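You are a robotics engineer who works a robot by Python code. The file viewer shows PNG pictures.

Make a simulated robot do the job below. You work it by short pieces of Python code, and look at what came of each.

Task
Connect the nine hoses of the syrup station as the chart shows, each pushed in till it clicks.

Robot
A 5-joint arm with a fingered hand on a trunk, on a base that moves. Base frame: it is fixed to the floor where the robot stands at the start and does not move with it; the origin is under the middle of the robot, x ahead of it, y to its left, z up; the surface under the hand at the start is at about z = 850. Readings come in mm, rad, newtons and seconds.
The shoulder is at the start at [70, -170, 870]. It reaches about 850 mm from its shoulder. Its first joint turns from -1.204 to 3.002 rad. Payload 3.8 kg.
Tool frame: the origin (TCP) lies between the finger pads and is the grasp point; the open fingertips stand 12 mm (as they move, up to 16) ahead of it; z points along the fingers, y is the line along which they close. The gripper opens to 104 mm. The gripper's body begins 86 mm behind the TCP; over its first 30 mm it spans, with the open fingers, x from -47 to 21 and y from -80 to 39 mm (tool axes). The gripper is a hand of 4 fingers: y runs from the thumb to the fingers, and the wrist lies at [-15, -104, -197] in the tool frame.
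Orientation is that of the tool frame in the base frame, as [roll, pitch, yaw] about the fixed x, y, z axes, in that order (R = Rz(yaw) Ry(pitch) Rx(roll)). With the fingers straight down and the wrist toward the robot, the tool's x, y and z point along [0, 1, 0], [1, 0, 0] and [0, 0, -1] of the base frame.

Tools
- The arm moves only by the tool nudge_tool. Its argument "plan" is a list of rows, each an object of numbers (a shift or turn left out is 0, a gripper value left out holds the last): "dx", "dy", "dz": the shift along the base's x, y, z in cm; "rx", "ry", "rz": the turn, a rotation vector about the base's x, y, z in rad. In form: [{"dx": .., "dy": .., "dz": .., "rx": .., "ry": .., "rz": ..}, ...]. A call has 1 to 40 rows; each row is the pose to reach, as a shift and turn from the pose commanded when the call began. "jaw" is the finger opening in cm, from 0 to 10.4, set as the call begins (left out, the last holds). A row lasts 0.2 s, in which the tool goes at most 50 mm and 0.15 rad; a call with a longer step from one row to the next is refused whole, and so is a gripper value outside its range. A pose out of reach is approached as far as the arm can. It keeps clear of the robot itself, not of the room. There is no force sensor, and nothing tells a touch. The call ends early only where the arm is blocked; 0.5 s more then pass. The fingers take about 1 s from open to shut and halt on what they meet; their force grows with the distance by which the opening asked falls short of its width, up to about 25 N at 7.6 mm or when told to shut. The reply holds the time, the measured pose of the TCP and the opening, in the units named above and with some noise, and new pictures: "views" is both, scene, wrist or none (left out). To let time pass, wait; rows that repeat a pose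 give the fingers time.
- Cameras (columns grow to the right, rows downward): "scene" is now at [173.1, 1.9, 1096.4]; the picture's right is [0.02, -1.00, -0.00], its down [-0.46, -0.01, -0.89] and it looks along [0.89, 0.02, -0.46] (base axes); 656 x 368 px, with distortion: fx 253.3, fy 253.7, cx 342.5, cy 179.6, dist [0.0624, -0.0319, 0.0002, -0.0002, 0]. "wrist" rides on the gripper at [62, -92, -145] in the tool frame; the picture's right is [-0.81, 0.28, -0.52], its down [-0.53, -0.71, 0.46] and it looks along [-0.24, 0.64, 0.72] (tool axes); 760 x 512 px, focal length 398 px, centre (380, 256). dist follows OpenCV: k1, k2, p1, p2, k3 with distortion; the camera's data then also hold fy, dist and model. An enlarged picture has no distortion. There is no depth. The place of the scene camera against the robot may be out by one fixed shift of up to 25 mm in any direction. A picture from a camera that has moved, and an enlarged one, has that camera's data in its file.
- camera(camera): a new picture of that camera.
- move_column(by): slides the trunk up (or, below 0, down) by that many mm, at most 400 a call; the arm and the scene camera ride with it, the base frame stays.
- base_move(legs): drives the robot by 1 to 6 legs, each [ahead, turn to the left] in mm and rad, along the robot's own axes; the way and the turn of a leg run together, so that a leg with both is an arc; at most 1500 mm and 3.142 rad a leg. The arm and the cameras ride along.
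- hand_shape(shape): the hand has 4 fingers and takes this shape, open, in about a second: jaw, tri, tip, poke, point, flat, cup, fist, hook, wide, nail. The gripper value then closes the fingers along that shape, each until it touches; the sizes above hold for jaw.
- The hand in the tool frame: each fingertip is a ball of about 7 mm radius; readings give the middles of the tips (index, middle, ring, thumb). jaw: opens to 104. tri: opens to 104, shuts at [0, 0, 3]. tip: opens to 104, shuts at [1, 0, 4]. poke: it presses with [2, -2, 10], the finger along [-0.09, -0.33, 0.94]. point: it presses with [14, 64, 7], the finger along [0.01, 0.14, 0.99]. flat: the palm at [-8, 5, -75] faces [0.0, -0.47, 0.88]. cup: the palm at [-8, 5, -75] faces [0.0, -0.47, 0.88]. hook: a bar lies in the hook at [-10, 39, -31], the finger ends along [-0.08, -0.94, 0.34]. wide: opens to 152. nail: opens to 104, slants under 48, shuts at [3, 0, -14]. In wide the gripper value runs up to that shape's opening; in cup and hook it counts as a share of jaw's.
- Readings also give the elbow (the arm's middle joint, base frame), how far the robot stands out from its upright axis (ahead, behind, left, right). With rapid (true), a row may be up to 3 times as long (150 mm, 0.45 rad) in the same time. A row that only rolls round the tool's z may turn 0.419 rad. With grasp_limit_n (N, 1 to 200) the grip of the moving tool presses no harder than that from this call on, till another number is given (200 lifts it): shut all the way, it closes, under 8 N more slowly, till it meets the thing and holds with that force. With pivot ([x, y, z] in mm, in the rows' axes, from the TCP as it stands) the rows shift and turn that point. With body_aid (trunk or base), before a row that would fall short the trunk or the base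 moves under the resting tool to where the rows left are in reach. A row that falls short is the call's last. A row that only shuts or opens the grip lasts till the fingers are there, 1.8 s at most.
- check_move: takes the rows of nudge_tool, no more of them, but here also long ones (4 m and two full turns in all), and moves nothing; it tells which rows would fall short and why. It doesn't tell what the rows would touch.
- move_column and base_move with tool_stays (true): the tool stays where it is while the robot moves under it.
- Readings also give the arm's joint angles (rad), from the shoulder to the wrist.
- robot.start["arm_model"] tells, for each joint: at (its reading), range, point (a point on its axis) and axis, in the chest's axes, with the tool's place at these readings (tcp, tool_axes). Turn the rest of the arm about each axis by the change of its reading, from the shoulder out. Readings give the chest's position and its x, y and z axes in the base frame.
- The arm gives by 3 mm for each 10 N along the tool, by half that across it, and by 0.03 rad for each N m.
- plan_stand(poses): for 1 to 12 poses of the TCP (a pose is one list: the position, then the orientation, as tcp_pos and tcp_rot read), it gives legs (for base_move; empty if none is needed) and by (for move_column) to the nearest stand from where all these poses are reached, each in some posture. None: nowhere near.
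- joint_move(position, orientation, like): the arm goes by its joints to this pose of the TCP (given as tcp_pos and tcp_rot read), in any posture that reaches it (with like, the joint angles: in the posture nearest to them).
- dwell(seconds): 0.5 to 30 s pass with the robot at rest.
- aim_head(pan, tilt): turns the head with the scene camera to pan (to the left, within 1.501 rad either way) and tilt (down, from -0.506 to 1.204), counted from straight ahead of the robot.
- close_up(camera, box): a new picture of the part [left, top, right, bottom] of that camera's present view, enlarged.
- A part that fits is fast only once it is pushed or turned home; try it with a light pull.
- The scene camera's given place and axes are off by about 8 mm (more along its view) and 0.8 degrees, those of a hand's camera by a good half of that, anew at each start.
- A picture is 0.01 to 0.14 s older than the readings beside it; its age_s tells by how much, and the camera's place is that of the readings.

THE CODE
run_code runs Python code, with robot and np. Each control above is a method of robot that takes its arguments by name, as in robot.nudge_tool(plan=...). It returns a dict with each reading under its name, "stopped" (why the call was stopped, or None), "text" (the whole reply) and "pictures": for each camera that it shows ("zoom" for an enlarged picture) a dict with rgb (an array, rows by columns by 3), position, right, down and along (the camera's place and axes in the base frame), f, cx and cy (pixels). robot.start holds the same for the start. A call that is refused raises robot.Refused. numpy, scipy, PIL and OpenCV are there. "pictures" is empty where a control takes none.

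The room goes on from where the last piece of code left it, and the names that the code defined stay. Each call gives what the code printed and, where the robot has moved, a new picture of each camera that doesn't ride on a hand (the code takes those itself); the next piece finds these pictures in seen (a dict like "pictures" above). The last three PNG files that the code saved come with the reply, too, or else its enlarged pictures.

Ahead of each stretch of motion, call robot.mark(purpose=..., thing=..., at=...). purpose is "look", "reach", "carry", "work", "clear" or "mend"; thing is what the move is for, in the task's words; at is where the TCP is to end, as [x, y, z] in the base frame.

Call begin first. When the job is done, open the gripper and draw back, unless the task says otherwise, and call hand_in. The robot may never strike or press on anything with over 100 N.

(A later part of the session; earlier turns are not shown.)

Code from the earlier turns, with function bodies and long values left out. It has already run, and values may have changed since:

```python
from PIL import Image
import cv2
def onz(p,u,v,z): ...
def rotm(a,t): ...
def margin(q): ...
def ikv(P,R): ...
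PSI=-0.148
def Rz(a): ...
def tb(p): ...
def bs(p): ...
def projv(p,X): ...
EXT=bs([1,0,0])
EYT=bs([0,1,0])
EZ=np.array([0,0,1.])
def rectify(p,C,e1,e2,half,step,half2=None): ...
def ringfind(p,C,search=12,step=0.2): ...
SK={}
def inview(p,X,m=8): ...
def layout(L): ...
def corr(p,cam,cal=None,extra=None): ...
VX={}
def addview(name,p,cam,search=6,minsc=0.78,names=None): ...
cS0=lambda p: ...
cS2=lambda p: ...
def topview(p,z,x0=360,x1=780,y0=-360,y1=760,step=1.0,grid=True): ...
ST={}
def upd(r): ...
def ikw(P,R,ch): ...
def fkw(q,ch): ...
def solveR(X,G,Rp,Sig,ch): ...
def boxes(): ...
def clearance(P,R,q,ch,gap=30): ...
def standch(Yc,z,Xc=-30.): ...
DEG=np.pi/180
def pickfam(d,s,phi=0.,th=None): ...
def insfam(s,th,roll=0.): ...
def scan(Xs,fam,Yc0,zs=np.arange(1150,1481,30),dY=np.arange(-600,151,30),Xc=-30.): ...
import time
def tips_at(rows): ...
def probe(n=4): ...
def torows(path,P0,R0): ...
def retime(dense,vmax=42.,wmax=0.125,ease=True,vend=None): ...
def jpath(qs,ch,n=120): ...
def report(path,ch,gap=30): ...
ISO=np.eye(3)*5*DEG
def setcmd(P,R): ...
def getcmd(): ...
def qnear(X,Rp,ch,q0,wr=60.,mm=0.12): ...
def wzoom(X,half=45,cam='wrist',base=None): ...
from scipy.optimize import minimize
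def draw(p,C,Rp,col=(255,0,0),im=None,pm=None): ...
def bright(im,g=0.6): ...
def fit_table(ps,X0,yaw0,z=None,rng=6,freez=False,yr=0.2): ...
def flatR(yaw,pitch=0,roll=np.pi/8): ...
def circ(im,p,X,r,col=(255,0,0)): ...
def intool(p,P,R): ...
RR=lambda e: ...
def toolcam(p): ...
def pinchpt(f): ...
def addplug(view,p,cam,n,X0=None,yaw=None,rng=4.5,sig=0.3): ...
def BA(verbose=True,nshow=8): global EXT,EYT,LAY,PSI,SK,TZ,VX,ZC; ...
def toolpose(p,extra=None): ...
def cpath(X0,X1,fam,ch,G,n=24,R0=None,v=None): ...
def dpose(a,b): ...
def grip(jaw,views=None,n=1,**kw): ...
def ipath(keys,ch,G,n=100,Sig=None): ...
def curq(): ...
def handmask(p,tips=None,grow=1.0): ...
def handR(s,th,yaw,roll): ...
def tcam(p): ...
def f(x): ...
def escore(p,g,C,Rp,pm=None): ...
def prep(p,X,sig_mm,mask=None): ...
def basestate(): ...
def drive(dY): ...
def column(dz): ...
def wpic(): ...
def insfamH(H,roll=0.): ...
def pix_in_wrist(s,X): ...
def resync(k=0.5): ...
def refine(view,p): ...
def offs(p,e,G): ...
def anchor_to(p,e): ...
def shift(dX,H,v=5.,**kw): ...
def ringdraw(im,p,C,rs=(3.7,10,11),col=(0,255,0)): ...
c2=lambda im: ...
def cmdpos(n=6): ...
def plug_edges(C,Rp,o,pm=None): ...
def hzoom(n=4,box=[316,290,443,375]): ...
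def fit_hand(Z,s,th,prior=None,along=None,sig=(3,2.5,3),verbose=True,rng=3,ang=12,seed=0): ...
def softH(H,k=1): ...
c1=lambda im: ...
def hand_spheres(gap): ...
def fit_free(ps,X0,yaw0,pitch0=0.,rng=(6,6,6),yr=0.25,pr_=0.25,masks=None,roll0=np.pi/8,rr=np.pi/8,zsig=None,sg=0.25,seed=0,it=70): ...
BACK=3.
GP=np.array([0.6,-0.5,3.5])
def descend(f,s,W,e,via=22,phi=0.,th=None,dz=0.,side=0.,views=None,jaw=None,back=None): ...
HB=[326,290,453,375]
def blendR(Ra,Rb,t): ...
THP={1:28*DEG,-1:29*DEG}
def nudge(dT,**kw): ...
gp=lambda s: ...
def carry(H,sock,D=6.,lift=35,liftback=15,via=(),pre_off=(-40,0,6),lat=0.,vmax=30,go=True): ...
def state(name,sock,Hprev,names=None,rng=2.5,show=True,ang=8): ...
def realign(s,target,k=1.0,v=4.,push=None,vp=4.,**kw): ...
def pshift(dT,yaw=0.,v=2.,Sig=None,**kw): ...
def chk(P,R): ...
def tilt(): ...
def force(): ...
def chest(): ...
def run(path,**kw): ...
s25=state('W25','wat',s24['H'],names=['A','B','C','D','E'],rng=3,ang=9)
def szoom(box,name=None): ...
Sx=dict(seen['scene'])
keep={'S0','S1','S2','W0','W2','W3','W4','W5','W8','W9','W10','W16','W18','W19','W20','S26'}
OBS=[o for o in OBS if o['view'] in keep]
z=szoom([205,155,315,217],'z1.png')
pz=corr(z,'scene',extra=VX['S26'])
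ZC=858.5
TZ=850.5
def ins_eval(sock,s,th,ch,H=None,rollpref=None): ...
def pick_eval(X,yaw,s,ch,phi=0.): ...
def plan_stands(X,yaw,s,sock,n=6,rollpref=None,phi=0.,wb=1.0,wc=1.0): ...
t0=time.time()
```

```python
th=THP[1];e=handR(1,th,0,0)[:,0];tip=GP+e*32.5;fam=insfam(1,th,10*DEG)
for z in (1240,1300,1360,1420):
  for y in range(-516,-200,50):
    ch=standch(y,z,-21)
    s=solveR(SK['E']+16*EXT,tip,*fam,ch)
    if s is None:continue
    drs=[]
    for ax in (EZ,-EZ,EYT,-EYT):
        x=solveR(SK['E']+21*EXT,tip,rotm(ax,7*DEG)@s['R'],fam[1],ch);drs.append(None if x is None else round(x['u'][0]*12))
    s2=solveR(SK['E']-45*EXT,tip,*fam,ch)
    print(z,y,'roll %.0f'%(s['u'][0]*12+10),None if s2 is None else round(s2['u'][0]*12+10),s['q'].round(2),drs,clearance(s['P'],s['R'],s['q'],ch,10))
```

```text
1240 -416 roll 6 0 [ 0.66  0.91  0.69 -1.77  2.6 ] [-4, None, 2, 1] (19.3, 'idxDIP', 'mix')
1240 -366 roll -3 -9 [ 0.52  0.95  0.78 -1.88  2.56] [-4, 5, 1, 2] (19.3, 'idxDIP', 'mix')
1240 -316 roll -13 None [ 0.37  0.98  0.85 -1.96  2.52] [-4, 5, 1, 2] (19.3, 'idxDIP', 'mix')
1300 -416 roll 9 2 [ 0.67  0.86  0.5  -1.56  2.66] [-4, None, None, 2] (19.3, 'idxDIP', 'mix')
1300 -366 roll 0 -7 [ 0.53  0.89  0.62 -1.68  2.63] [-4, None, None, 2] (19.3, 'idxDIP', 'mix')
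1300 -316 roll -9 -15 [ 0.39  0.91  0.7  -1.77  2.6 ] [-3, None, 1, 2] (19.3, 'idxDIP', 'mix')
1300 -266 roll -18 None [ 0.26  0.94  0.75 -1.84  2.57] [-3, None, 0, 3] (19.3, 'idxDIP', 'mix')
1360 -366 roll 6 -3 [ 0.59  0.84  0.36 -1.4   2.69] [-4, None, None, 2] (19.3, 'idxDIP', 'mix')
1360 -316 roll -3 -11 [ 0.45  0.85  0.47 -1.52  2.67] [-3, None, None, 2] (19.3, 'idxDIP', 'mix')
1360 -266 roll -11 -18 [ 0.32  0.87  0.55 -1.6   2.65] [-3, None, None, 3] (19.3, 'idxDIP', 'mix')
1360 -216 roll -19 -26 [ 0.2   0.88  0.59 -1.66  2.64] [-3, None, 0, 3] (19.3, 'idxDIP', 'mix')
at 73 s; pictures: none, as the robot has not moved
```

```python
for Xc in (-21,15,50):
  print('Xc',Xc,' cols fw:',list(range(100,476,50)))
  for z in range(1120,1441,40):
    s_=''
    for fw in range(100,476,50):
        r=ins_eval('E',1,THP[1],standch(-66-70-fw,z,Xc),rollpref=15)
        s_+='%12s'%('.' if r is None else 'r%d d%d q%.1f'%(r['roll'],r['dr'],r['q'][2]))
    print(z,s_)
for Xc in (-21,15,50):
  for X,yaw,s in (([429,0],90,1),([480,0],90,1),([687,0],90,1),([429,0],-90,-1),([480,0],-90,-1),([660,0],-90,-1)):
    ok=[(fw,z) for fw in range(-200,551,25) for z in range(1120,1485,20) for r in [pick_eval(X,yaw*DEG,s,standch(-70-fw,z,Xc))] if r and r['cost']<0.5]
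    print(Xc,X[0],s,' '.join('%d:%d'%(f,np.mean([z for g,z in ok if g==f])) for f in sorted({f for f,z in ok})))
```

```text
Xc -21  cols fw: [100, 150, 200, 250, 300, 350, 400, 450]
1120            .           .           .           .           .           .           .           .
1160            .           .           .           .           .           .           .           .
1200            .           .           .           .           .           .           .           .
1240            .           .           .           .           .           .           .           .
1280            .           .           .           .           .           .           .           .
1320            .           .           .           .           .           .           .           .
1360            .           .           .           .           .           .           .           .
1400            .           .           .           .           .           .           .           .
1440            .           .           .           .           .           .           .           .
Xc 15  cols fw: [100, 150, 200, 250, 300, 350, 400, 450]
1120            .           .           .           .           .           .           .           .
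1160            .           .           .           .           .           .           .           .
1200            .           .           .           .           .           .           .           .
1240            .           .           .           .           .           .           .           .
1280            .           .           .           .           .           .           .           .
1320            .           .           .           .           .           .           .           .
1360            .           .           .           .           .           .           .           .
1400            .           .           .           .           .           .           .           .
1440            .           .           .           .           .           .           .           .
Xc 50  cols fw: [100, 150, 200, 250, 300, 350, 400, 450]
1120            .           .           .           .           .           .           .           .
1160            .           .           .           .           .           .           .           .
1200            .           .           .           .           .           .           .           .
1240            .           .           .           .           .           .           .           .
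1280            .           .           .           .           .           .           .           .
1320            .           .           .           .           .           .           .           .
1360            .           .           .           .           .           .           .           .
1400            .           .           .           .           .           .           .           .
1440            .           .           .           .           .           .           .           .
-21 429 1 325:1280 350:1280 375:1260 400:1250 425:1230 450:1200
-21 480 1 300:1320 325:1330 350:1320 375:1320 400:1310 425:1300 450:1280 475:1250 500:1210 525:1160
-21 687 1 125:1460 150:1440 175:1420
-21 429 -1 -75:1420 -50:1420 -25:1420
-21 480 -1 -100:1460 -75:1460 -50:1460 -25:1460 0:1460 25:1460 50:1460 75:1440 100:1440 125:1420
-21 660 -1 125:1440 150:1430 175:1410 200:1380 225:1350 250:1300 275:1230
15 429 1 375:1220
15 480 1 300:1300 325:1300 350:1290 375:1280 400:1270 425:1250 450:1230 475:1190 500:1160
15 687 1 200:1440 225:1440 250:1460
15 429 -1 
15 480 -1 -75:1440 -50:1440 -25:1440 0:1440
15 660 -1 100:1480 125:1460 150:1440 175:1420 200:1390 225:1370 250:1320 275:1260
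50 429 1 
50 480 1 325:1260 350:1250 375:1240 400:1220 425:1200
50 687 1 225:1410 250:1410 275:1440 300:1450 325:1450 350:1450 375:1440 400:1420 525:1300 550:1250
50 429 -1 
50 480 -1 -50:1400
50 660 -1 100:1480 125:1460 150:1440 175:1420 200:1400 225:1370 250:1330 275:1280
at 73 s; pictures: none, as the robot has not moved
```

```python
def standch(Yc,z,Xc=-30.,h=0.):
    return np.append(bs([Xc,Yc,0])[:2],z),Rz(PSI+np.pi/2+h)
for h in (-15,-30,-45):
  print('turn',h,' cols dY:',list(range(150,651,50)))
  for z in range(1160,1481,60):
    s_=''
    for fw in range(150,651,50):
        r=ins_eval('E',1,THP[1],standch(-66-fw,z,-21,h*DEG),rollpref=10)
        s_+='%13s'%('.' if r is None else 'r%d d%d q%.1f'%(r['roll'],r['dr'],r['q'][2]))
    print(z,s_)
for h in (-15,-30,-45):
  for X,yaw,s in (([429,0],90,1),([480,0],90,1),([550,0],90,1),([687,0],90,1),([429,0],-90,-1),([480,0],-90,-1),([660,0],-90,-1)):
    ok=[(fw,z) for fw in range(-200,701,50) for z in range(1120,1485,20) for r in [pick_eval(X,yaw*DEG,s,standch(-fw,z,-21,h*DEG))] if r and r['cost']<0.5]
    print(h,X[0],s,' '.join('%d:%d-%d'%(f,min([z for g,z in ok if g==f]),max([z for g,z in ok if g==f])) for f in sorted({f for f,z in ok})))
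```

```text
turn -15  cols dY: [150, 200, 250, 300, 350, 400, 450, 500, 550, 600, 650]
1160             .            .            .            .            .            .            .            .            .            .            .
1220             .            .            .            .            .            .            .            .            .            .            .
1280             .            .            .            .            .            .            .            .            .            .            .
1340             .            .  r12 d4 q0.9  r19 d4 q0.8            .            .            .            .            .            .            .
1400    r3 d4 q0.8   r9 d4 q0.8            .            .            .            .            .            .            .            .            .
1460             .            .            .            .            .            .            .            .            .            .            .
turn -30  cols dY: [150, 200, 250, 300, 350, 400, 450, 500, 550, 600, 650]
1160             .            .            .            .            .            .            .            .            .            .            .
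1220             .            .            .            .            .            .            .            .            .            .            .
1280             .            .  r28 d5 q1.1            .            .            .            .            .            .            .            .
1340   r18 d5 q1.1  r24 d5 q1.1  r30 d6 q1.0            .            .            .            .            .            .            .            .
1400   r21 d6 q1.0  r27 d6 q0.9            .            .            .            .            .            .            .            .            .
1460             .            .            .            .            .            .            .            .            .            .            .
turn -45  cols dY: [150, 200, 250, 300, 350, 400, 450, 500, 550, 600, 650]
1160             .            .            .            .            .            .            .            .            .            .            .
1220             .            .            .            .            .            .            .            .            .            .            .
1280   r33 d4 q1.3            .            .            .            .            .            .            .            .            .            .
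1340   r34 d5 q1.1            .            .            .            .            .            .            .            .            .            .
1400             .            .            .            .            .            .            .            .            .            .            .
1460             .            .            .            .            .            .            .            .            .            .            .
-15 429 1 
-15 480 1 300:1280-1280 350:1260-1260 400:1220-1220
-15 550 1 250:1340-1360 300:1360-1380 350:1340-1360 400:1320-1320 450:1260-1280 500:1140-1200
-15 687 1 50:1440-1440 100:1400-1420 550:1120-1180
-15 429 -1 
-15 480 -1 -100:1400-1400 -50:1400-1400
-15 660 -1 -50:1480-1480 0:1460-1460 50:1440-1440 100:1400-1400 150:1340-1360 200:1260-1280
-30 429 1 
-30 480 1 200:1280-1300 250:1260-1260 300:1180-1200
-30 550 1 100:1360-1380 150:1380-1440 200:1400-1420 250:1360-1400 300:1300-1340 350:1200-1260
-30 687 1 -150:1380-1380 -100:1380-1380 -50:1360-1360 400:1340-1340 450:1140-1280
-30 429 -1 
-30 480 -1 -150:1360-1360 -100:1340-1340
-30 660 -1 -200:1460-1460 -150:1440-1440 -100:1420-1420 -50:1380-1400 0:1320-1340 50:1260-1280
-45 429 1 100:1300-1320
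-45 480 1 -100:1480-1480 -50:1440-1480 0:1340-1420 50:1480-1480 100:1400-1480 150:1340-1420 200:1220-1280
-45 550 1 -150:1420-1420 200:1400-1480 250:1220-1360
-45 687 1 350:1120-1320
-45 429 -1 
-45 480 -1 -200:1320-1320
-45 660 -1 -200:1380-1400 -150:1320-1340 -100:1260-1280
at 73 s; pictures: none, as the robot has not moved
```

```python
def ins_eval(sock,s,th,ch,H=None,rollpref=None,rob=4.):
    e=handR(s,th,0,0)[:,0];tip=GP+e*(16+16.5)
    rp=(10 if s>0 else 0) if rollpref is None else rollpref
    fam=insfam(s,th,rp*DEG)
    X=SK[sock]+19*EXT
    q,g=ikw(X-fam[0]@tip,fam[0],ch)
    if q is None or abs(g)>0.6:return None
    so=[solveR(SK[sock]+d*EXT,tip,*fam,ch) for d in (21,-30)]
    if any(x is None for x in so):return None
    m=min(margin(x['q']) for x in so)
    if m<0.07 or so[0]['q'][2]<0.55:return None
    dr=0
    for ax in (EZ,-EZ,EYT,-EYT):
        x=solveR(SK[sock]+21*EXT,tip,rotm(ax,rob*DEG)@so[0]['R'],fam[1],ch)
        if x is None or margin(x['q'])<0.03:return None
        dr=max(dr,abs(x['u'][0]*12))
    fin=solveR(SK[sock]+16*EXT,tip,*fam,ch);cl=clearance(fin['P'],fin['R'],fin['q'],ch,10)
    if cl[0]<2:return None
    roll=fin['u'][0]*12+rp
    return dict(cost=(fin['u'][0]*12/12)**2+(dr/8)**2+max(0,0.9-so[0]['q'][2])**2*15+max(0,0.25-m)**2*30,roll=round(roll),dr=round(dr),q=fin['q'].round(2),cl=cl)
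for th in (28,34):
 for Xc in (-21,5):
  print('th',th,'Xc',Xc,' cols fw:',list(range(150,476,50)))
  for z in range(1120,1441,40):
    s_=''
    for fw in range(150,476,50):
        r=ins_eval('E',1,th*DEG,standch(-66-70-fw,z,Xc),rollpref=10)
        s_+='%13s'%('.' if r is None else 'r%d d%d q%.1f'%(r['roll'],r['dr'],r['q'][2]))
    if s_.strip(' .'):print(z,s_)
```

```text
th 28 Xc -21  cols fw: [150, 200, 250, 300, 350, 400, 450]
1240             .            .            .  r10 d3 q0.7            .            .            .
1280             .            .   r2 d3 q0.6            .            .            .            .
th 28 Xc 5  cols fw: [150, 200, 250, 300, 350, 400, 450]
1280             .            .            .   r8 d2 q0.7            .            .            .
1320             .            .   r2 d2 q0.7            .            .            .            .
1360             .  r-4 d2 q0.6            .            .            .            .            .
th 34 Xc -21  cols fw: [150, 200, 250, 300, 350, 400, 450]
1240             .            .            .  r11 d3 q0.8            .            .            .
1280             .            .   r3 d2 q0.8  r13 d3 q0.7            .            .            .
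1320             .  r-3 d2 q0.7   r6 d3 q0.7            .            .            .            .
1360   r-7 d2 q0.7   r1 d3 q0.6            .            .            .            .            .
th 34 Xc 5  cols fw: [150, 200, 250, 300, 350, 400, 450]
1240             .            .            .            .  r18 d2 q0.8            .            .
1280             .            .            .  r10 d2 q0.8            .            .            .
1320             .            .   r3 d2 q0.8  r12 d2 q0.7            .            .            .
1360  r-10 d2 q0.8  r-2 d2 q0.8   r7 d2 q0.7            .            .            .            .
1400   r-5 d2 q0.7            .            .            .            .            .            .
at 73 s; pictures: none, as the robot has not moved
```

```python
THP={1:33*DEG,-1:30*DEG}
pl=plan_stands([528,38],92*DEG,1,'E',n=8)
```

```text
now -516 1420 29 15
3.9 pick Y-366 z1330 th33.1 dev[-0.1 -0.  -0. ] q[-0.42  0.94  1.66 -0.9   2.3 ] (18.4, 'ringKn', 'table') | ins Y-366 z1330 roll3 dr3 q[ 0.45  0.85  0.64 -1.59  2.76] (21.1, 'idxDIP', 'mix')
4.3 pick Y-391 z1330 th34.0 dev[-1.  -0.2 -0.1] q[-0.31  0.88  1.6  -0.9   2.2 ] (17.8, 'ringKn', 'table') | ins Y-391 z1330 roll8 dr3 q[ 0.52  0.84  0.59 -1.53  2.78] (21.1, 'idxDIP', 'mix')
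4.4 pick Y-516 z1300 th33.3 dev[-0.4 -0.3 -0.4] q[ 0.19  0.68  1.31 -0.98  1.79] (18.3, 'ringKn', 'table') | ins Y-416 z1300 roll10 dr3 q[ 0.57  0.85  0.64 -1.59  2.76] (21.1, 'idxDIP', 'mix')
4.4 pick Y-516 z1300 th33.3 dev[-0.4 -0.3 -0.4] q[ 0.19  0.68  1.31 -0.98  1.79] (18.3, 'ringKn', 'table') | ins Y-391 z1300 roll5 dr3 q[ 0.51  0.87  0.69 -1.65  2.74] (21.1, 'idxDIP', 'mix')
4.8 pick Y-391 z1330 th34.0 dev[-1.  -0.2 -0.1] q[-0.31  0.88  1.6  -0.9   2.2 ] (17.8, 'ringKn', 'table') | ins Y-391 z1300 roll5 dr3 q[ 0.51  0.87  0.69 -1.65  2.74] (21.1, 'idxDIP', 'mix')
4.9 pick Y-441 z1330 th34.0 dev[-1.  -0.3 -0.3] q[-0.1   0.77  1.47 -0.91  2.01] (17.7, 'ringKn', 'table') | ins Y-441 z1270 roll13 dr3 q[ 0.64  0.86  0.67 -1.63  2.75] (21.1, 'idxDIP', 'mix')
4.9 pick Y-416 z1330 th34.3 dev[-1.3 -0.3 -0.2] q[-0.21  0.83  1.54 -0.9   2.11] (17.6, 'ringKn', 'table') | ins Y-416 z1300 roll10 dr3 q[ 0.57  0.85  0.64 -1.59  2.76] (21.1, 'idxDIP', 'mix')
4.9 pick Y-416 z1330 th34.3 dev[-1.3 -0.3 -0.2] q[-0.21  0.83  1.54 -0.9   2.11] (17.6, 'ringKn', 'table') | ins Y-416 z1270 roll8 dr3 q[ 0.57  0.88  0.72 -1.7   2.73] (21.1, 'idxDIP', 'mix')
at 73 s; pictures: none, as the robot has not moved
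```

```python
def future(dY,dz):
    ch=chest();return ch[0]+dY*ch[1][:,0]+dz*EZ,ch[1]
def hover_pose(X,yaw,s,ch,dist=60,phi=0.,up=0.):
    d=bs([np.cos(yaw),np.sin(yaw),0]);fam=pickfam(d,s,phi);Xp=bs([X[0],X[1],X[2] if len(X)>2 else ZC])-d*BACK
    fin=solveR(Xp,GP,*fam,ch);return solveR(Xp-fin['R'][:,2]*dist+up*EZ,GP,*fam,ch),fin
def retreat_keys(ch,dist=45,back=18):
    Pc,Rc=getcmd();X0=Pc+Rc@GP;out=[]
    for k in (0.4,1.0):
        s=qnear(X0-Rc[:,2]*dist*k-EXT*back*k,Rc,ch,curq(),wr=150,mm=0.03);out.append(s['q'])
    return out
def leave(qend,vias=(),go=True,jaw=29,dist=45,back=18,show=False):
    ch=chest();q0=curq()
    dense=jpath([q0]+retreat_keys(ch,dist,back)+list(vias)+([qend] if qend is not None else []),ch,n=160)
    P0=dense[0]['P']
    for d_ in dense:d_['v']=np.clip(np.linalg.norm(d_['P']-P0)*0.6+12,12,42)
    Pc,Rc=getcmd();path=[dict(P=Pc,R=Rc,q=q0)]+retime(dense,wmax=0.14);report(path[3:],ch)
    if show or not go:print(' '.join(str(tb(s['P']).round(0).astype(int)) for s in path[::2]))
    if go:return run(path,jaw=jaw)
dY,dz=132,-105
hov,fin=hover_pose([503,38],95*DEG,1,future(dY,dz),dist=60);print(hov['q'],fin['u'])
robot.mark(purpose='clear',thing='blue hose plug in the WATER socket',at=[float(v) for v in fkw(hov['q'],chest())[0]])
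r=leave(hov['q'],show=True)
if r:
    robot.mark(purpose='reach',thing='blue hose, other plug',at=[float(v) for v in fin['P']])
    drive(dY);column(dz)
    W27=wpic();Image.fromarray(W27['rgb']).save('w.png')
```

```text
[-0.75   1.348  1.929 -0.965  2.774] [-0.322 -0.174 -0.051]
rows 15 min clear (33.4, 'ringKn', 'water') min margin 0.23
[ 712 -234  901] [ 695 -236  918] [ 653 -210  937] [ 603 -177  948] [ 559 -157  961] [ 529 -144  973] [ 511 -136  986] [ 503 -133 1000] [ 505 -132 1013]
t 77.9 tcp [ 505.5 -132.2 1014.5] err [-0.3  0.6 -1.4] [-4. -0.  3.] gap 32.6 trunk+0 stopped: None
   push 0 N, side lean 0.0
t 79.3 base [ -22.133 -387.133    0.009] tcp [ 500.9    5.  1016. ] tcp-cmd (array([ 1.9, -3. ,  1.2]), array([ 1., -0.,  0.])) gap 32.6 None
t 81.2 chest z 1316.4 tcp [500.9   6.9 910.4] tcp-cmd (array([ 0.2, -0.3, -1.2]), array([-1., -1.,  0.])) None
at 81 s; pictures: scene, w.png
```

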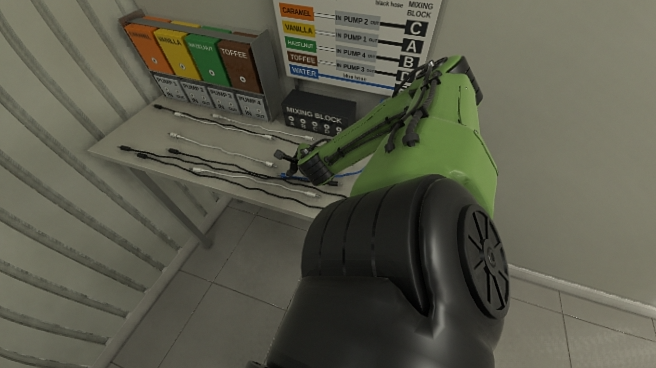

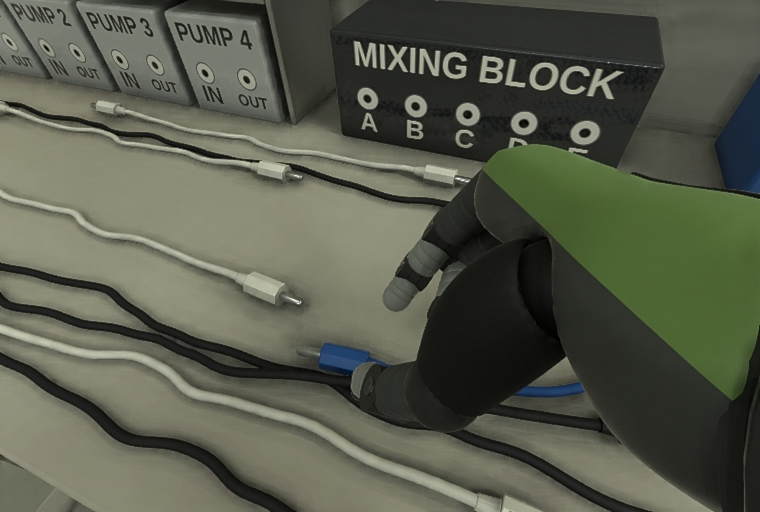

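```python
VN=[27]
def look_plug(X0,yaw0,W=None,rng=(7,7,2.5),yr=0.2,zfix=True,pitch0=0.,pr_=0.06,half=38):
    VN[0]+=1;name='W%d'%VN[0];W=W or wpic()
    addview(name,W,'wrist',search=6);e=refine(name,W)
    X0=np.array([X0[0],X0[1],X0[2] if len(X0)>2 else ZC])
    Z=wzoom(bs(X0),half,base=W);p=corr(Z,'wrist',extra=e)
    f=fit_free([p],X0,yaw0,pitch0,rng=rng,yr=yr,pr_=pr_,masks=[handmask(Z)],zsig=0.7 if zfix else None)
    f.update(W=W,e=e,p=p,Z=Z,pw=corr(W,'wrist',extra=e));f['im']=draw(p,f['C'],f['R'],im=bright(Z['rgb']))
    return f
fb=look_plug([503,38],95*DEG,W27)
Image.fromarray(fb['im']).save('z1.png')
Image.fromarray(bright(topview(fb['p'],TZ+4,460,540,0,90,0.15),0.7)).save('z2.png')
```

```text
W28  P2I:0.83(-2.2,0.4) P2O:0.82(-2.0,0.4) P3I:0.84(-1.8,0.4) P3O:0.86(-1.8,0.6) P4I:0.85(-1.6,0.6) P4O:0.86(-1.4,0.6) A:0.82(-1.0,0.8) B:0.82(-1.0,0.8) C:0.82(-0.8,1.0) D:0.82(-0.8,1.0) E:0.83(-0.6,1.0)
W28 rings 11 extra [ 1.1  0.5 -0.1 -0.6  0.7 -0.3] cost 0.6
plug at [508.3  36.8 858.1] yaw 101.6 pitch 3.6 roll 26.5 score 0.65
at 81 s; pictures: z1.png, z2.png
```

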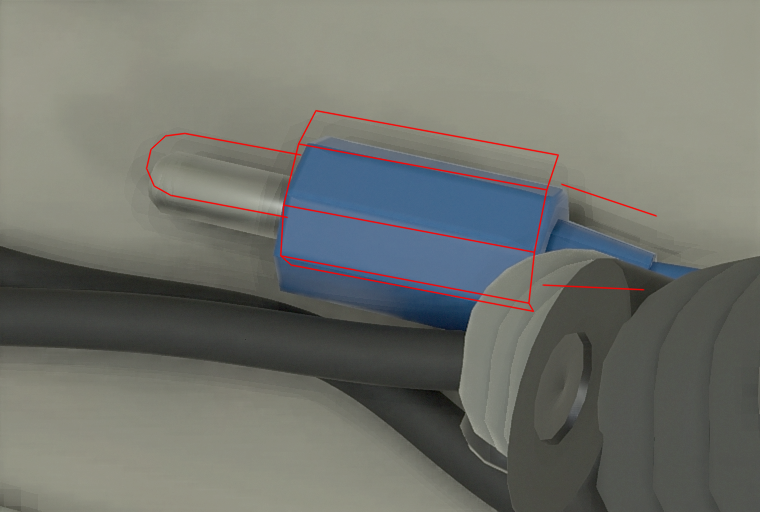

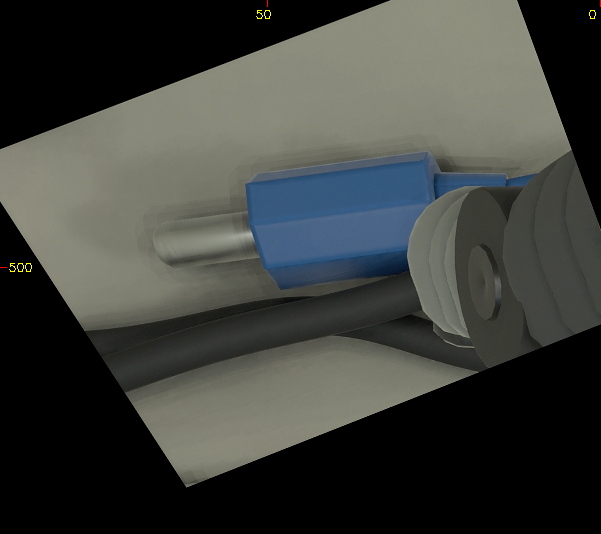

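```python
def fit_free(ps,X0,yaw0,pitch0=0.,rng=(6,6,6),yr=0.25,pr_=0.25,masks=None,roll0=np.pi/8,zsig=None,verbose=True):
    masks=masks or [None]*len(ps);R0=Rz(yaw0);X0=np.array(X0,float)
    f=lambda y:(bs(X0+R0@y[:3]),flatR(yaw0+y[3]/15,pitch0+y[4]/15,roll0+y[5]/8))
    def cost(y,gs):return -sum(escore(p,g,*f(y)) for p,g in zip(ps,gs))/len(ps)+(0.01*(y[2]/zsig)**2+0.01*(y[4]/0.4)**2 if zsig else 0)
    G=lambda sg:[prep(p,bs(X0),sg,m) for p,m in zip(ps,masks)]
    gs=G(0.45)
    yaws=np.arange(-np.floor(yr/0.07),np.floor(yr/0.07)+0.1)*0.07*15
    c1=sorted([(cost(np.array([0,j,0,k,0,ro]),gs),j,k,ro) for j in np.arange(-rng[1],rng[1]+.1,0.6) for k in yaws for ro in (-2.1,0,2.1)])
    pick=[]
    for c_,j,k,ro in c1:
        if all(abs(j-a)>1.3 or abs(k-b)>1.5 or ro!=r_ for a,b,r_ in pick):pick.append((j,k,ro))
        if len(pick)>=10:break
    c2=sorted([min([(cost(y,gs),n,y) for n,y in enumerate(np.array([i,j+i*k/15,0,k,0,ro]) for i in np.arange(-rng[0],rng[0]+.1,0.7))]) for j,k,ro in pick],key=lambda t:t[0])
    def nm(x,gs,st,n=400):
        r=minimize(cost,x,args=(gs,),method='Nelder-Mead',options=dict(initial_simplex=np.vstack([x,x+np.eye(6)*st]),xatol=0.02,fatol=2e-4,maxfev=n));return r.fun,r.x
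    g2=G(0.3);g3=G(0.14)
    rs=sorted([nm(c[2],g2,0.5,300) for c in c2[:8]],key=lambda t:t[0])
    sc,y=min([nm(r[1],g3,0.3) for r in rs[:4]],key=lambda t:t[0]);sc,y=nm(y,g3,0.25)
    C,R=f(y);o=dict(C=C,R=R,X=tb(C),yaw=yaw0+y[3]/15,pitch=pitch0+y[4]/15,roll=roll0+y[5]/8,sc=-sc)
    if verbose:print('plug at',o['X'].round(1),'yaw %.1f pitch %.1f roll %.1f score %.2f'%(o['yaw']/DEG,o['pitch']/DEG,o['roll']/DEG,-sc))
    return o
t0=time.time()
f=fit_free([fb['p']],[503,38,ZC],95*DEG,rng=(7,7,2),yr=0.2,masks=[handmask(fb['Z'])],zsig=0.7);print(time.time()-t0)
fb.update(f);Image.fromarray(draw(fb['p'],f['C'],f['R'],im=bright(fb['Z']['rgb']))).save('z1.png')
for zz in (TZ+2.7,TZ+8):print(zz,[tb(onz(fb['p'],u,v,zz)).round(1) for u,v in ((300,342),(400,355),(450,360))])
```

```text
plug at [505.4  35.6 858.1] yaw 97.5 pitch -0.4 roll 9.3 score 0.79
4.740108489990234
853.2 [array([492.9,  43.9, 853.2]), array([495.3,  34. , 853.2]), array([496.6,  29.1, 853.2])]
858.5 [array([490.9,  42. , 858.5]), array([493.3,  32.4, 858.5]), array([494.6,  27.6, 858.5])]
at 81 s; pictures: z1.png
```

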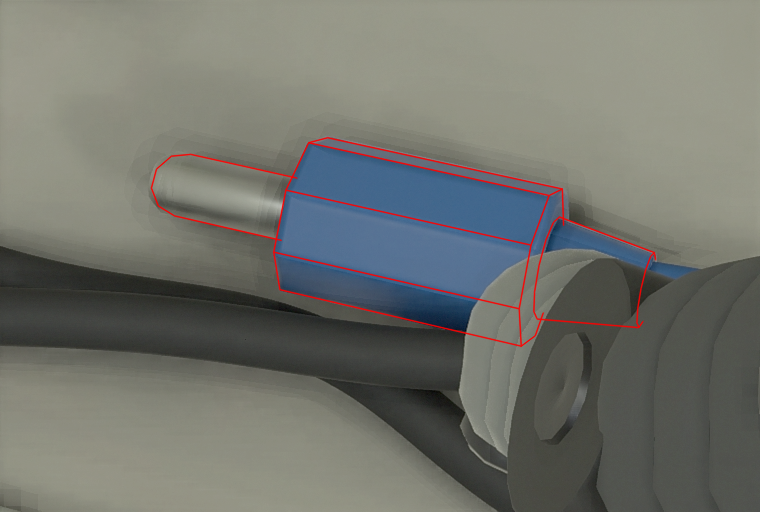

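```python
def through(Xs,fam,o,speeds=None,n=60,**kw):
    ch=chest();Pc,Rc=getcmd();keys=[(Pc+Rc@GP,Rc)]
    for X in Xs:
        s=solveR(X-o,GP,*fam,ch);keys.append((s['X'],s['R']))
    dense=ipath(keys,ch,GP,n=n,Sig=fam[1])
    for q in dense:q['v']=speeds(q['X']+o) if speeds else 15
    path=retime(dense);report(path,ch);print('theta %.1f'%(np.arcsin(s['R'][:,2]@(fam[0]@handR(1,0,0,0)[:,0]*[1,1,0])/np.linalg.norm(fam[0][:2,0]))/DEG),s['q'].round(2))
    return run(path,**kw)
o,_=offs(fb['W'],fb['e'],GP);print(tb(o))
fam=pickfam(bs([np.cos(93*DEG),np.sin(93*DEG),0]),1)
Xs=[bs(v) for v in ([516,26,TZ+29],[517.5,32.5,TZ+19.5],[521.5,32.5,TZ+18.3],[529,32.5,TZ+15],[537,32.5,TZ+10.8])]
r=through(Xs,fam,o,speeds=lambda X:np.clip((X[2]-TZ-18)*0.8+7,7,20))
W=wpic();f2=look_plug([529,35],88*DEG,W,rng=(6,7,2),yr=0.25,half=30)
Image.fromarray(np.hstack([W['rgb'],f2['im']])).save('w.png')
```

```text
[ 0.774 -0.223 -1.333]
rows 8 min clear (20.0, 'ringKn', 'table') min margin 0.29
theta 36.0 [-0.43  1.    1.65 -0.85  2.36]
t 83.3 tcp [535.5  30.  864.6] err [-1.3 -0.2 -0.5] [ 4. -0.  4.] gap 29.6 trunk+0 stopped: None
   push 7 N, side lean -0.6
W29  P2O:0.84(-2.2,-0.6) P3I:0.85(-2.2,-0.4) P3O:0.84(-2.0,-0.4) P4I:0.85(-2.0,-0.2) P4O:0.84(-2.0,0.0) A:0.83(-1.6,0.4) B:0.81(-1.4,0.4) C:0.81(-1.2,0.6) D:0.81(-1.2,0.8) E:0.81(-1.0,0.8)
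W29 rings 10 extra [ 2.4 -0.5 -0.5 -0.7  1.2 -0.3] cost 1.0
plug at [525.   34.1 858.4] yaw 92.1 pitch 1.1 roll 48.8 score 0.68
at 83 s; pictures: scene, w.png
```

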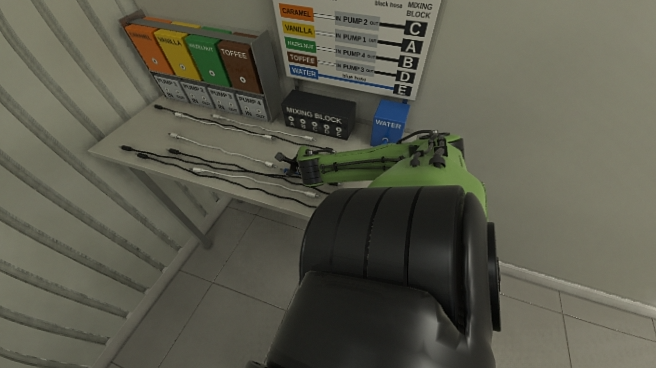

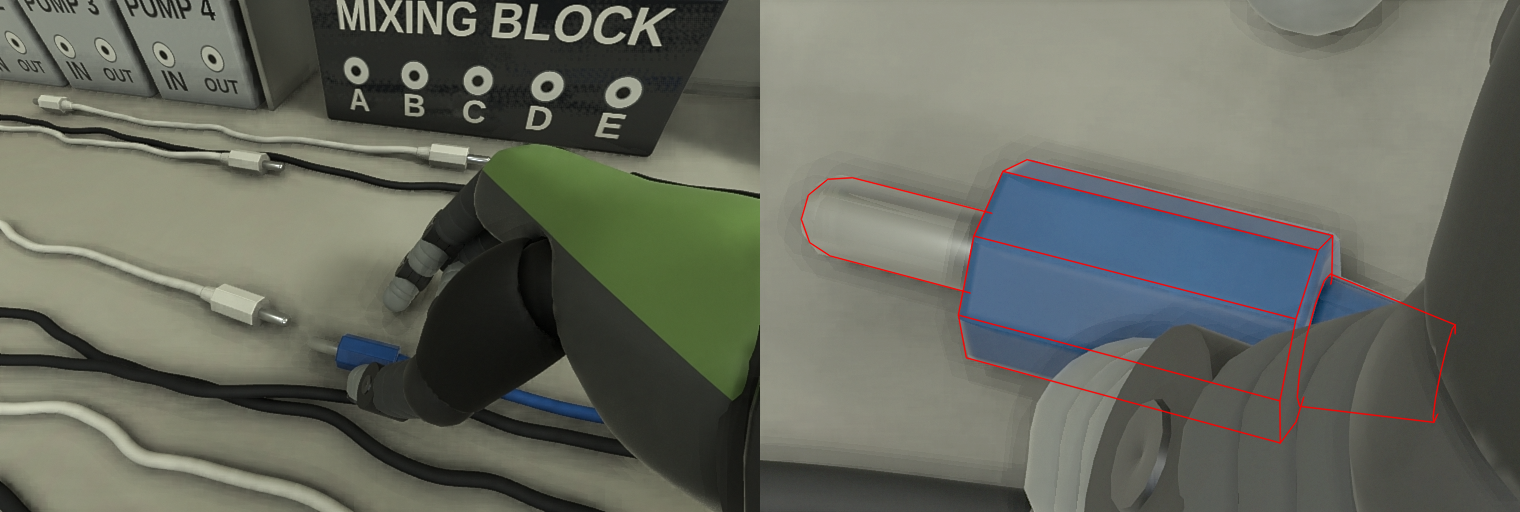

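```python
HA=[305,290,432,375]
def close(s,th,prior=None):
    r=grip(0)
    if ST['gap']>12.5:
        print('fingers halted early; easing up');Pc,Rc=getcmd();q=solveR(Pc+Rc@GP+bs([0,0,1.5]),GP,Rc,ISO,chest());run([q,q,q],jaw=0)
    Z=hzoom(1,HB if s<0 else HA)
    H=fit_hand(Z,s,th,prior=np.array([BACK,-1.5*-s,0,0,0,0.]) if prior is None else prior,rng=3,ang=7);return H
f2['C']=bs([*f2['X'][:2],ZC]);f2['R']=flatR(f2['yaw'])
o_,_=offs(f2['W'],f2['e'],GP);print(tb(o_))
e_=f2['e'].copy();e_[3:]+=bs([1.0,0,-1.5])   # take out the part of the offset that the thumb's load causes
TH,r=descend(f2,1,f2['W'],e_,dz=0.5,side=3.5)
Zp=hzoom(1,HA);Hp=fit_hand(Zp,1,TH,prior=np.array([BACK,-3.5,0,0,0,(f2['roll']-np.pi/8-np.pi/4)*8]),rng=4,ang=5)
Image.fromarray(Hp['im']).save('z1.png');print(handR(1,TH,0,0))
```

```text
[-1.749 -1.551  1.053]
theta 35.2 dev [-2.2 -0.3 -0.1] off [-0.7 -1.6 -0.4] q [-0.4   0.97  1.66 -0.9   2.32]
rows 1 min clear (17.3, 'ringKn', 'table') min margin 0.68
t 84.0 tcp [527.2  28.5 864.1] err [-2.7 -1.8  2.1] [4. 3. 5.] gap 30.7 trunk+0 stopped: None
   push 11 N, side lean -1.0
in hand: along,side,up [ 4.97 -0.41 -4.3 ] pitch,yaw,roll deg [ -4.2   2.  -40.5] score 0.51 tip [27.4 -1.1 25.1] px [311.4 322.9]
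[[ 0.817  0.     0.577]
 [ 0.    -1.     0.   ]
 [ 0.577  0.    -0.817]]
at 84 s; pictures: scene, z1.png
```

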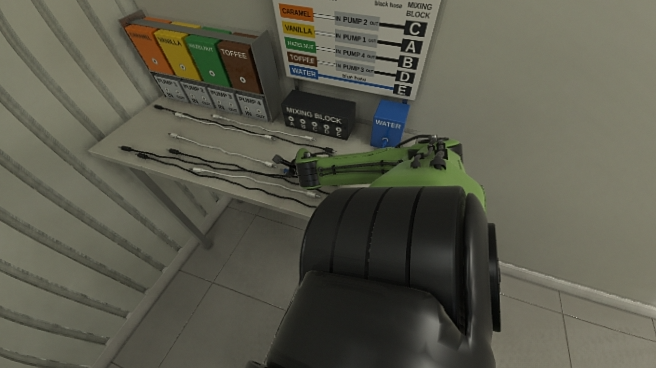

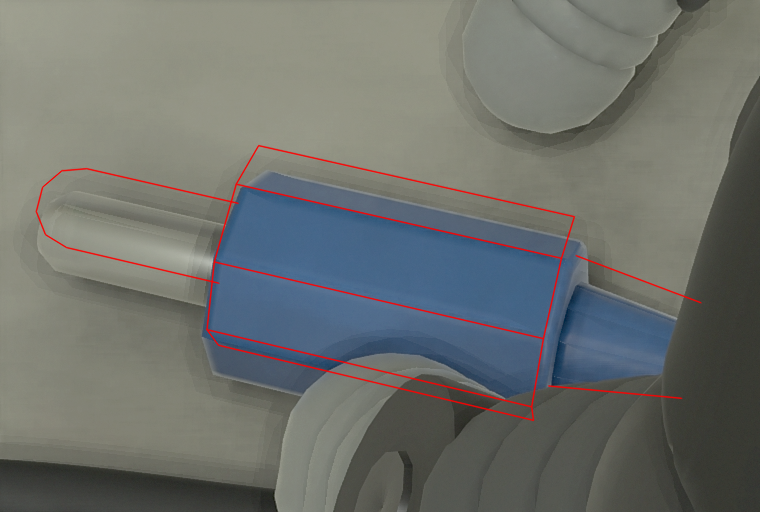

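```python
W=wpic();f3=look_plug([522,34],93*DEG,W,rng=(5,6,2),yr=0.15,half=30)
Pt,Rt=toolpose(W,f3['e']);print('G',tb(Pt+Rt@GP),'plug in tool',Rt.T@(f3['C']-Pt),ST['tips'])
for t in ST['tips']:print(tb(Pt+Rt@t).round(1))
z=szoom([245,130,355,192],'z1.png')
Zk=robot.close_up(camera='wrist',box=[340,200,600,440])['pictures']['zoom']
Image.fromarray(np.hstack([f3['im'],cv2.resize(bright(Zk['rgb']),None,fx=512/Zk['rgb'].shape[0],fy=512/Zk['rgb'].shape[0])[:512]])).save('w.png')
```

```text
W30  P3I:0.84(-1.0,-1.2) P3O:0.84(-1.2,-1.2) P4I:0.84(-1.4,-1.0) P4O:0.83(-1.4,-1.0) A:0.81(-1.4,-0.8) B:0.80(-1.6,-0.8) C:0.79(-1.6,-0.6) D:0.79(-1.6,-0.6) E:0.80(-1.6,-0.6)
W30 rings 9 extra [ 1.2 -0.2 -0.3  0.4  1.5  0.6] cost 0.8
plug at [523.9  34.1 858.2] yaw 92.4 pitch 1.4 roll 46.7 score 0.83
G [526.602  30.153 861.186] plug in tool [ 2.174 -3.084  8.238] [[  0.1  21.9   5. ]
 [ -9.1  -3.6 -48.1]
 [-24.8  -7.  -54.2]
 [  2.  -18.2   2.2]]
[549.   31.5 859.8]
[524.9  -7.8 897.6]
[522.2 -24.2 893.4]
[508.9  29.8 863. ]
at 84 s; pictures: z1.png, w.png
```

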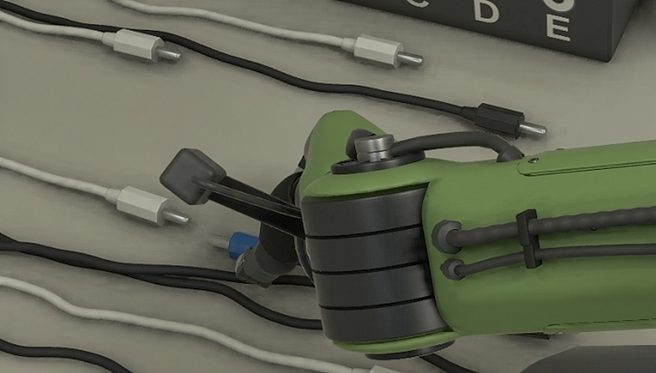

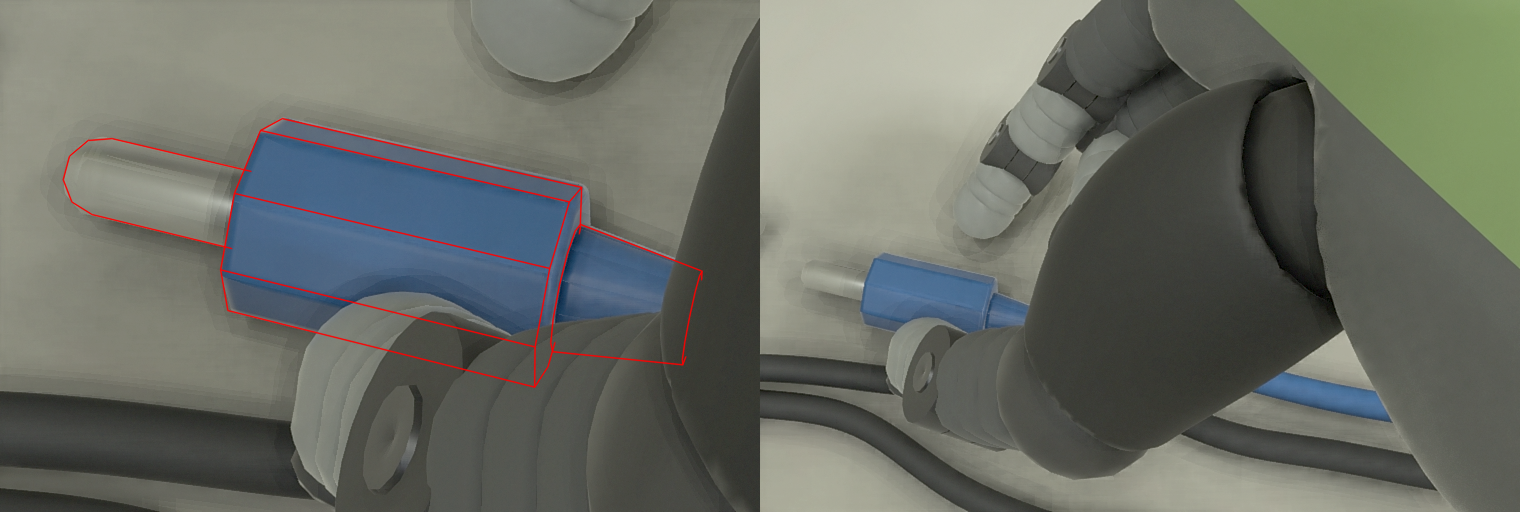

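```python
Pc,Rc=getcmd();fam=pickfam(bs([np.cos(90*DEG),np.sin(90*DEG),0]),1)
X0=Pc+Rc@GP;print(tb(X0))
r=through([X0+bs([4,0,3]),X0+bs([12,0,0.3])],fam,np.zeros(3),speeds=lambda X:6)
W=wpic();f3=look_plug([533,34],90*DEG,W,rng=(5,7,2),yr=0.15,half=30)
Pt,Rt=toolpose(W,f3['e']);print('G',tb(Pt+Rt@GP),'plug in tool',Rt.T@(f3['C']-Pt),ST['tips'][[0,3]])
Image.fromarray(f3['im']).save('w.png')
```

```text
[529.374  32.816 859.447]
rows 4 min clear (17.2, 'ringKn', 'table') min margin 0.65
theta 35.8 [-0.39  0.97  1.64 -0.9   2.35]
t 85.4 tcp [536.7  29.5 864.6] err [-5.2 -0.8  2.4] [11. 10.  7.] gap 33.5 trunk+0 stopped: None
   push 16 N, side lean -1.5
W31  P3I:0.86(-2.0,0.2) P3O:0.84(-1.8,0.2) P4I:0.85(-1.8,0.2) P4O:0.85(-1.6,0.4) A:0.83(-1.2,0.4) B:0.81(-1.0,0.4) C:0.81(-0.8,0.4) D:0.81(-0.8,0.4) E:0.81(-0.6,0.4)
W31 rings 9 extra [ 0.3 -0.4 -0.1 -0.8  0.9 -0.1] cost 1.1
plug at [525.2  34.2 858.3] yaw 92.1 pitch 1.5 roll 47.7 score 0.71
G [535.932  30.208 862.606] plug in tool [  1.284 -11.186   9.41 ] [[  0.1  21.9   5. ]
 [  0.9 -25.8   3.3]]
at 86 s; pictures: scene, w.png
```

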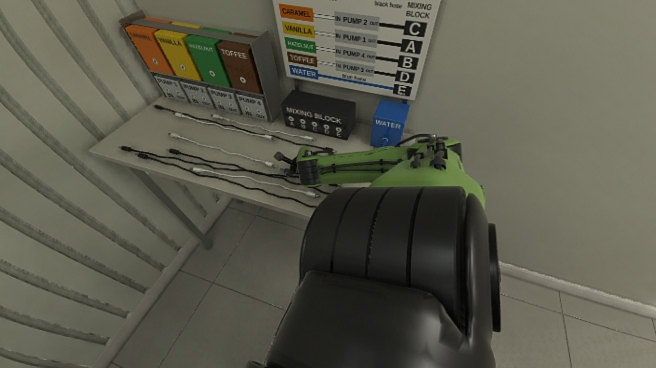

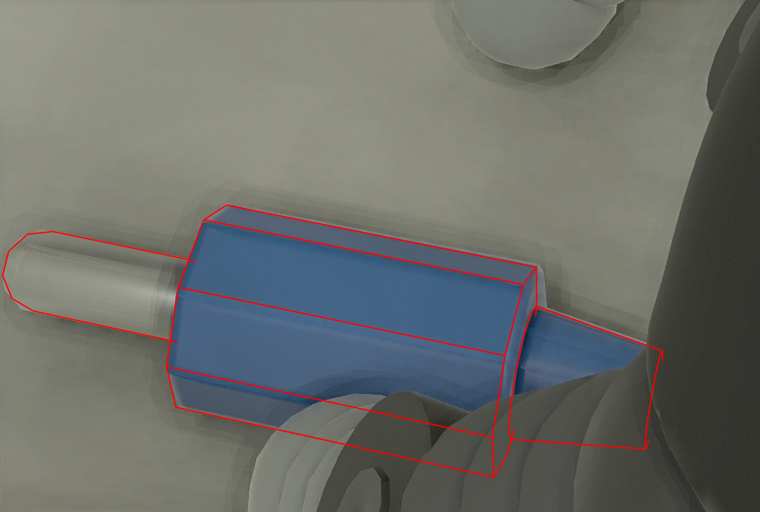

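```python
Pc,Rc=getcmd();X0=Pc+Rc@GP
robot.mark(purpose='mend',thing='blue hose plug lying against a black hose',at=[float(v) for v in bs([528,31,862])])
r=through([X0+bs([-4,0,8]),X0+bs([-11,0,14])],fam,np.zeros(3),speeds=lambda X:9)
W=wpic();f3=look_plug([525,34],92*DEG,W,rng=(5,7,2),yr=0.15,half=34)
Pt,Rt=toolpose(W,f3['e']);print('G',tb(Pt+Rt@GP),'plug in tool',Rt.T@(f3['C']-Pt),ST['tips'][[0,3]])
Image.fromarray(f3['im']).save('w.png')
Image.fromarray(bright(topview(f3['pw'],TZ+5,460,560,-80,110,0.25),0.7)).save('z2.png')
```

```text
rows 4 min clear (19.9, 'ringKn', 'table') min margin 0.60
theta 36.3 [-0.42  1.    1.71 -0.95  2.4 ]
t 86.9 tcp [531.2  29.5 874.3] err [ 0.4 -0.8 -1.9] [-1.  2. -2.] gap 31.4 trunk+0 stopped: None
   push 0 N, side lean 0.0
W32  P3I:0.85(-1.2,-0.4) P3O:0.84(-1.2,-0.4) P4I:0.84(-1.4,-0.4) P4O:0.84(-1.4,-0.4) A:0.81(-1.4,-0.4) B:0.80(-1.4,-0.4) C:0.78(-1.4,-0.4) D:0.79(-1.4,-0.4) E:0.80(-1.4,-0.4)
W32 rings 9 extra [-0.1 -0.5 -0.   0.2  1.4  0.2] cost 0.5
plug at [524.9  33.7 858.5] yaw 92.6 pitch 1.6 roll 47.9 score 0.95
G [530.199  31.454 873.049] plug in tool [-6.147 -5.906 16.548] [[  0.1  21.9   5. ]
 [ -1.  -21.5   3.3]]
at 87 s; pictures: scene, w.png, z2.png
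```

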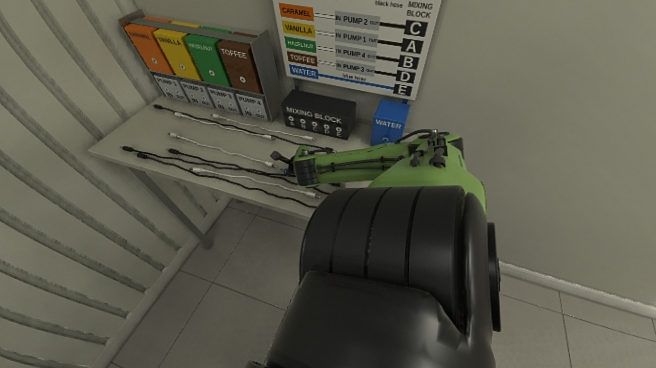

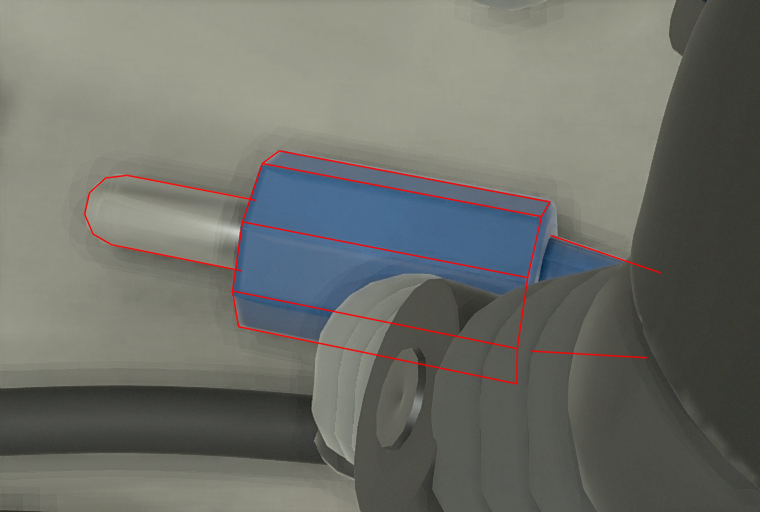

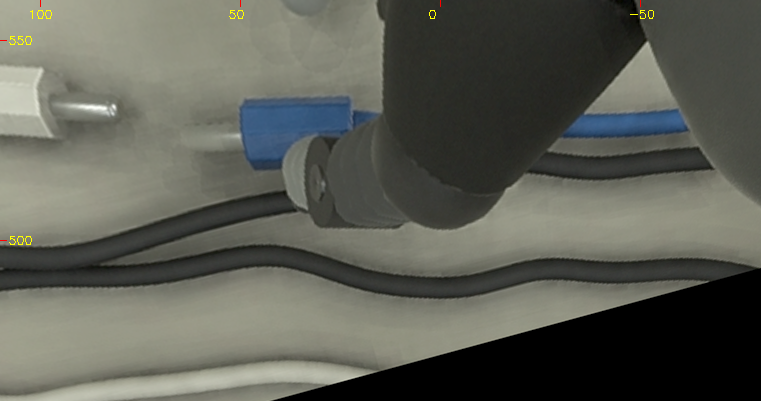

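```python
o,_=offs(f3['W'],f3['e'],GP);print(tb(o))
r=through([bs([532,31,869.0]),bs([545,31,868.5]),bs([560,31,868.3]),bs([555,31,869])],fam,o,speeds=lambda X:7)
W=wpic();f3=look_plug([549,34],88*DEG,W,rng=(6,9,2),yr=0.22,half=40)
Pt,Rt=toolpose(W,f3['e']);print('G',tb(Pt+Rt@GP),'plug in tool',Rt.T@(f3['C']-Pt),ST['tips'][[0,3]])
Image.fromarray(np.hstack([W['rgb'],f3['im']])).save('w.png')
```

```text
[-0.174 -1.362 -0.698]
rows 7 min clear (25.2, 'ringKn', 'table') min margin 0.57
theta 37.4 [-0.43  1.03  1.62 -0.85  2.43]
t 89.4 tcp [554.9  30.2 870.5] err [-0.7  0.4 -1.6] [ 2.  5. -2.] gap 31.9 trunk+0 stopped: None
   push 0 N, side lean 0.0
W33  P3I:0.84(-1.0,0.0) P3O:0.84(-1.0,0.0) P4I:0.84(-1.0,0.0) P4O:0.84(-0.8,0.0) A:0.80(-0.8,0.2) E:0.78(-1.4,0.0)
W33 rings 6 extra [ 0.8  0.2  1.1  0.7  0.7 -0.3] cost 1.2
plug at [545.5  33.8 858.6] yaw 83.2 pitch 1.6 roll 0.0 score 0.54
G [555.579  31.615 869.415] plug in tool [ -4.242 -10.686  13.337] [[  0.1  21.9   5. ]
 [  0.  -22.6   3.3]]
at 89 s; pictures: scene, w.png
```

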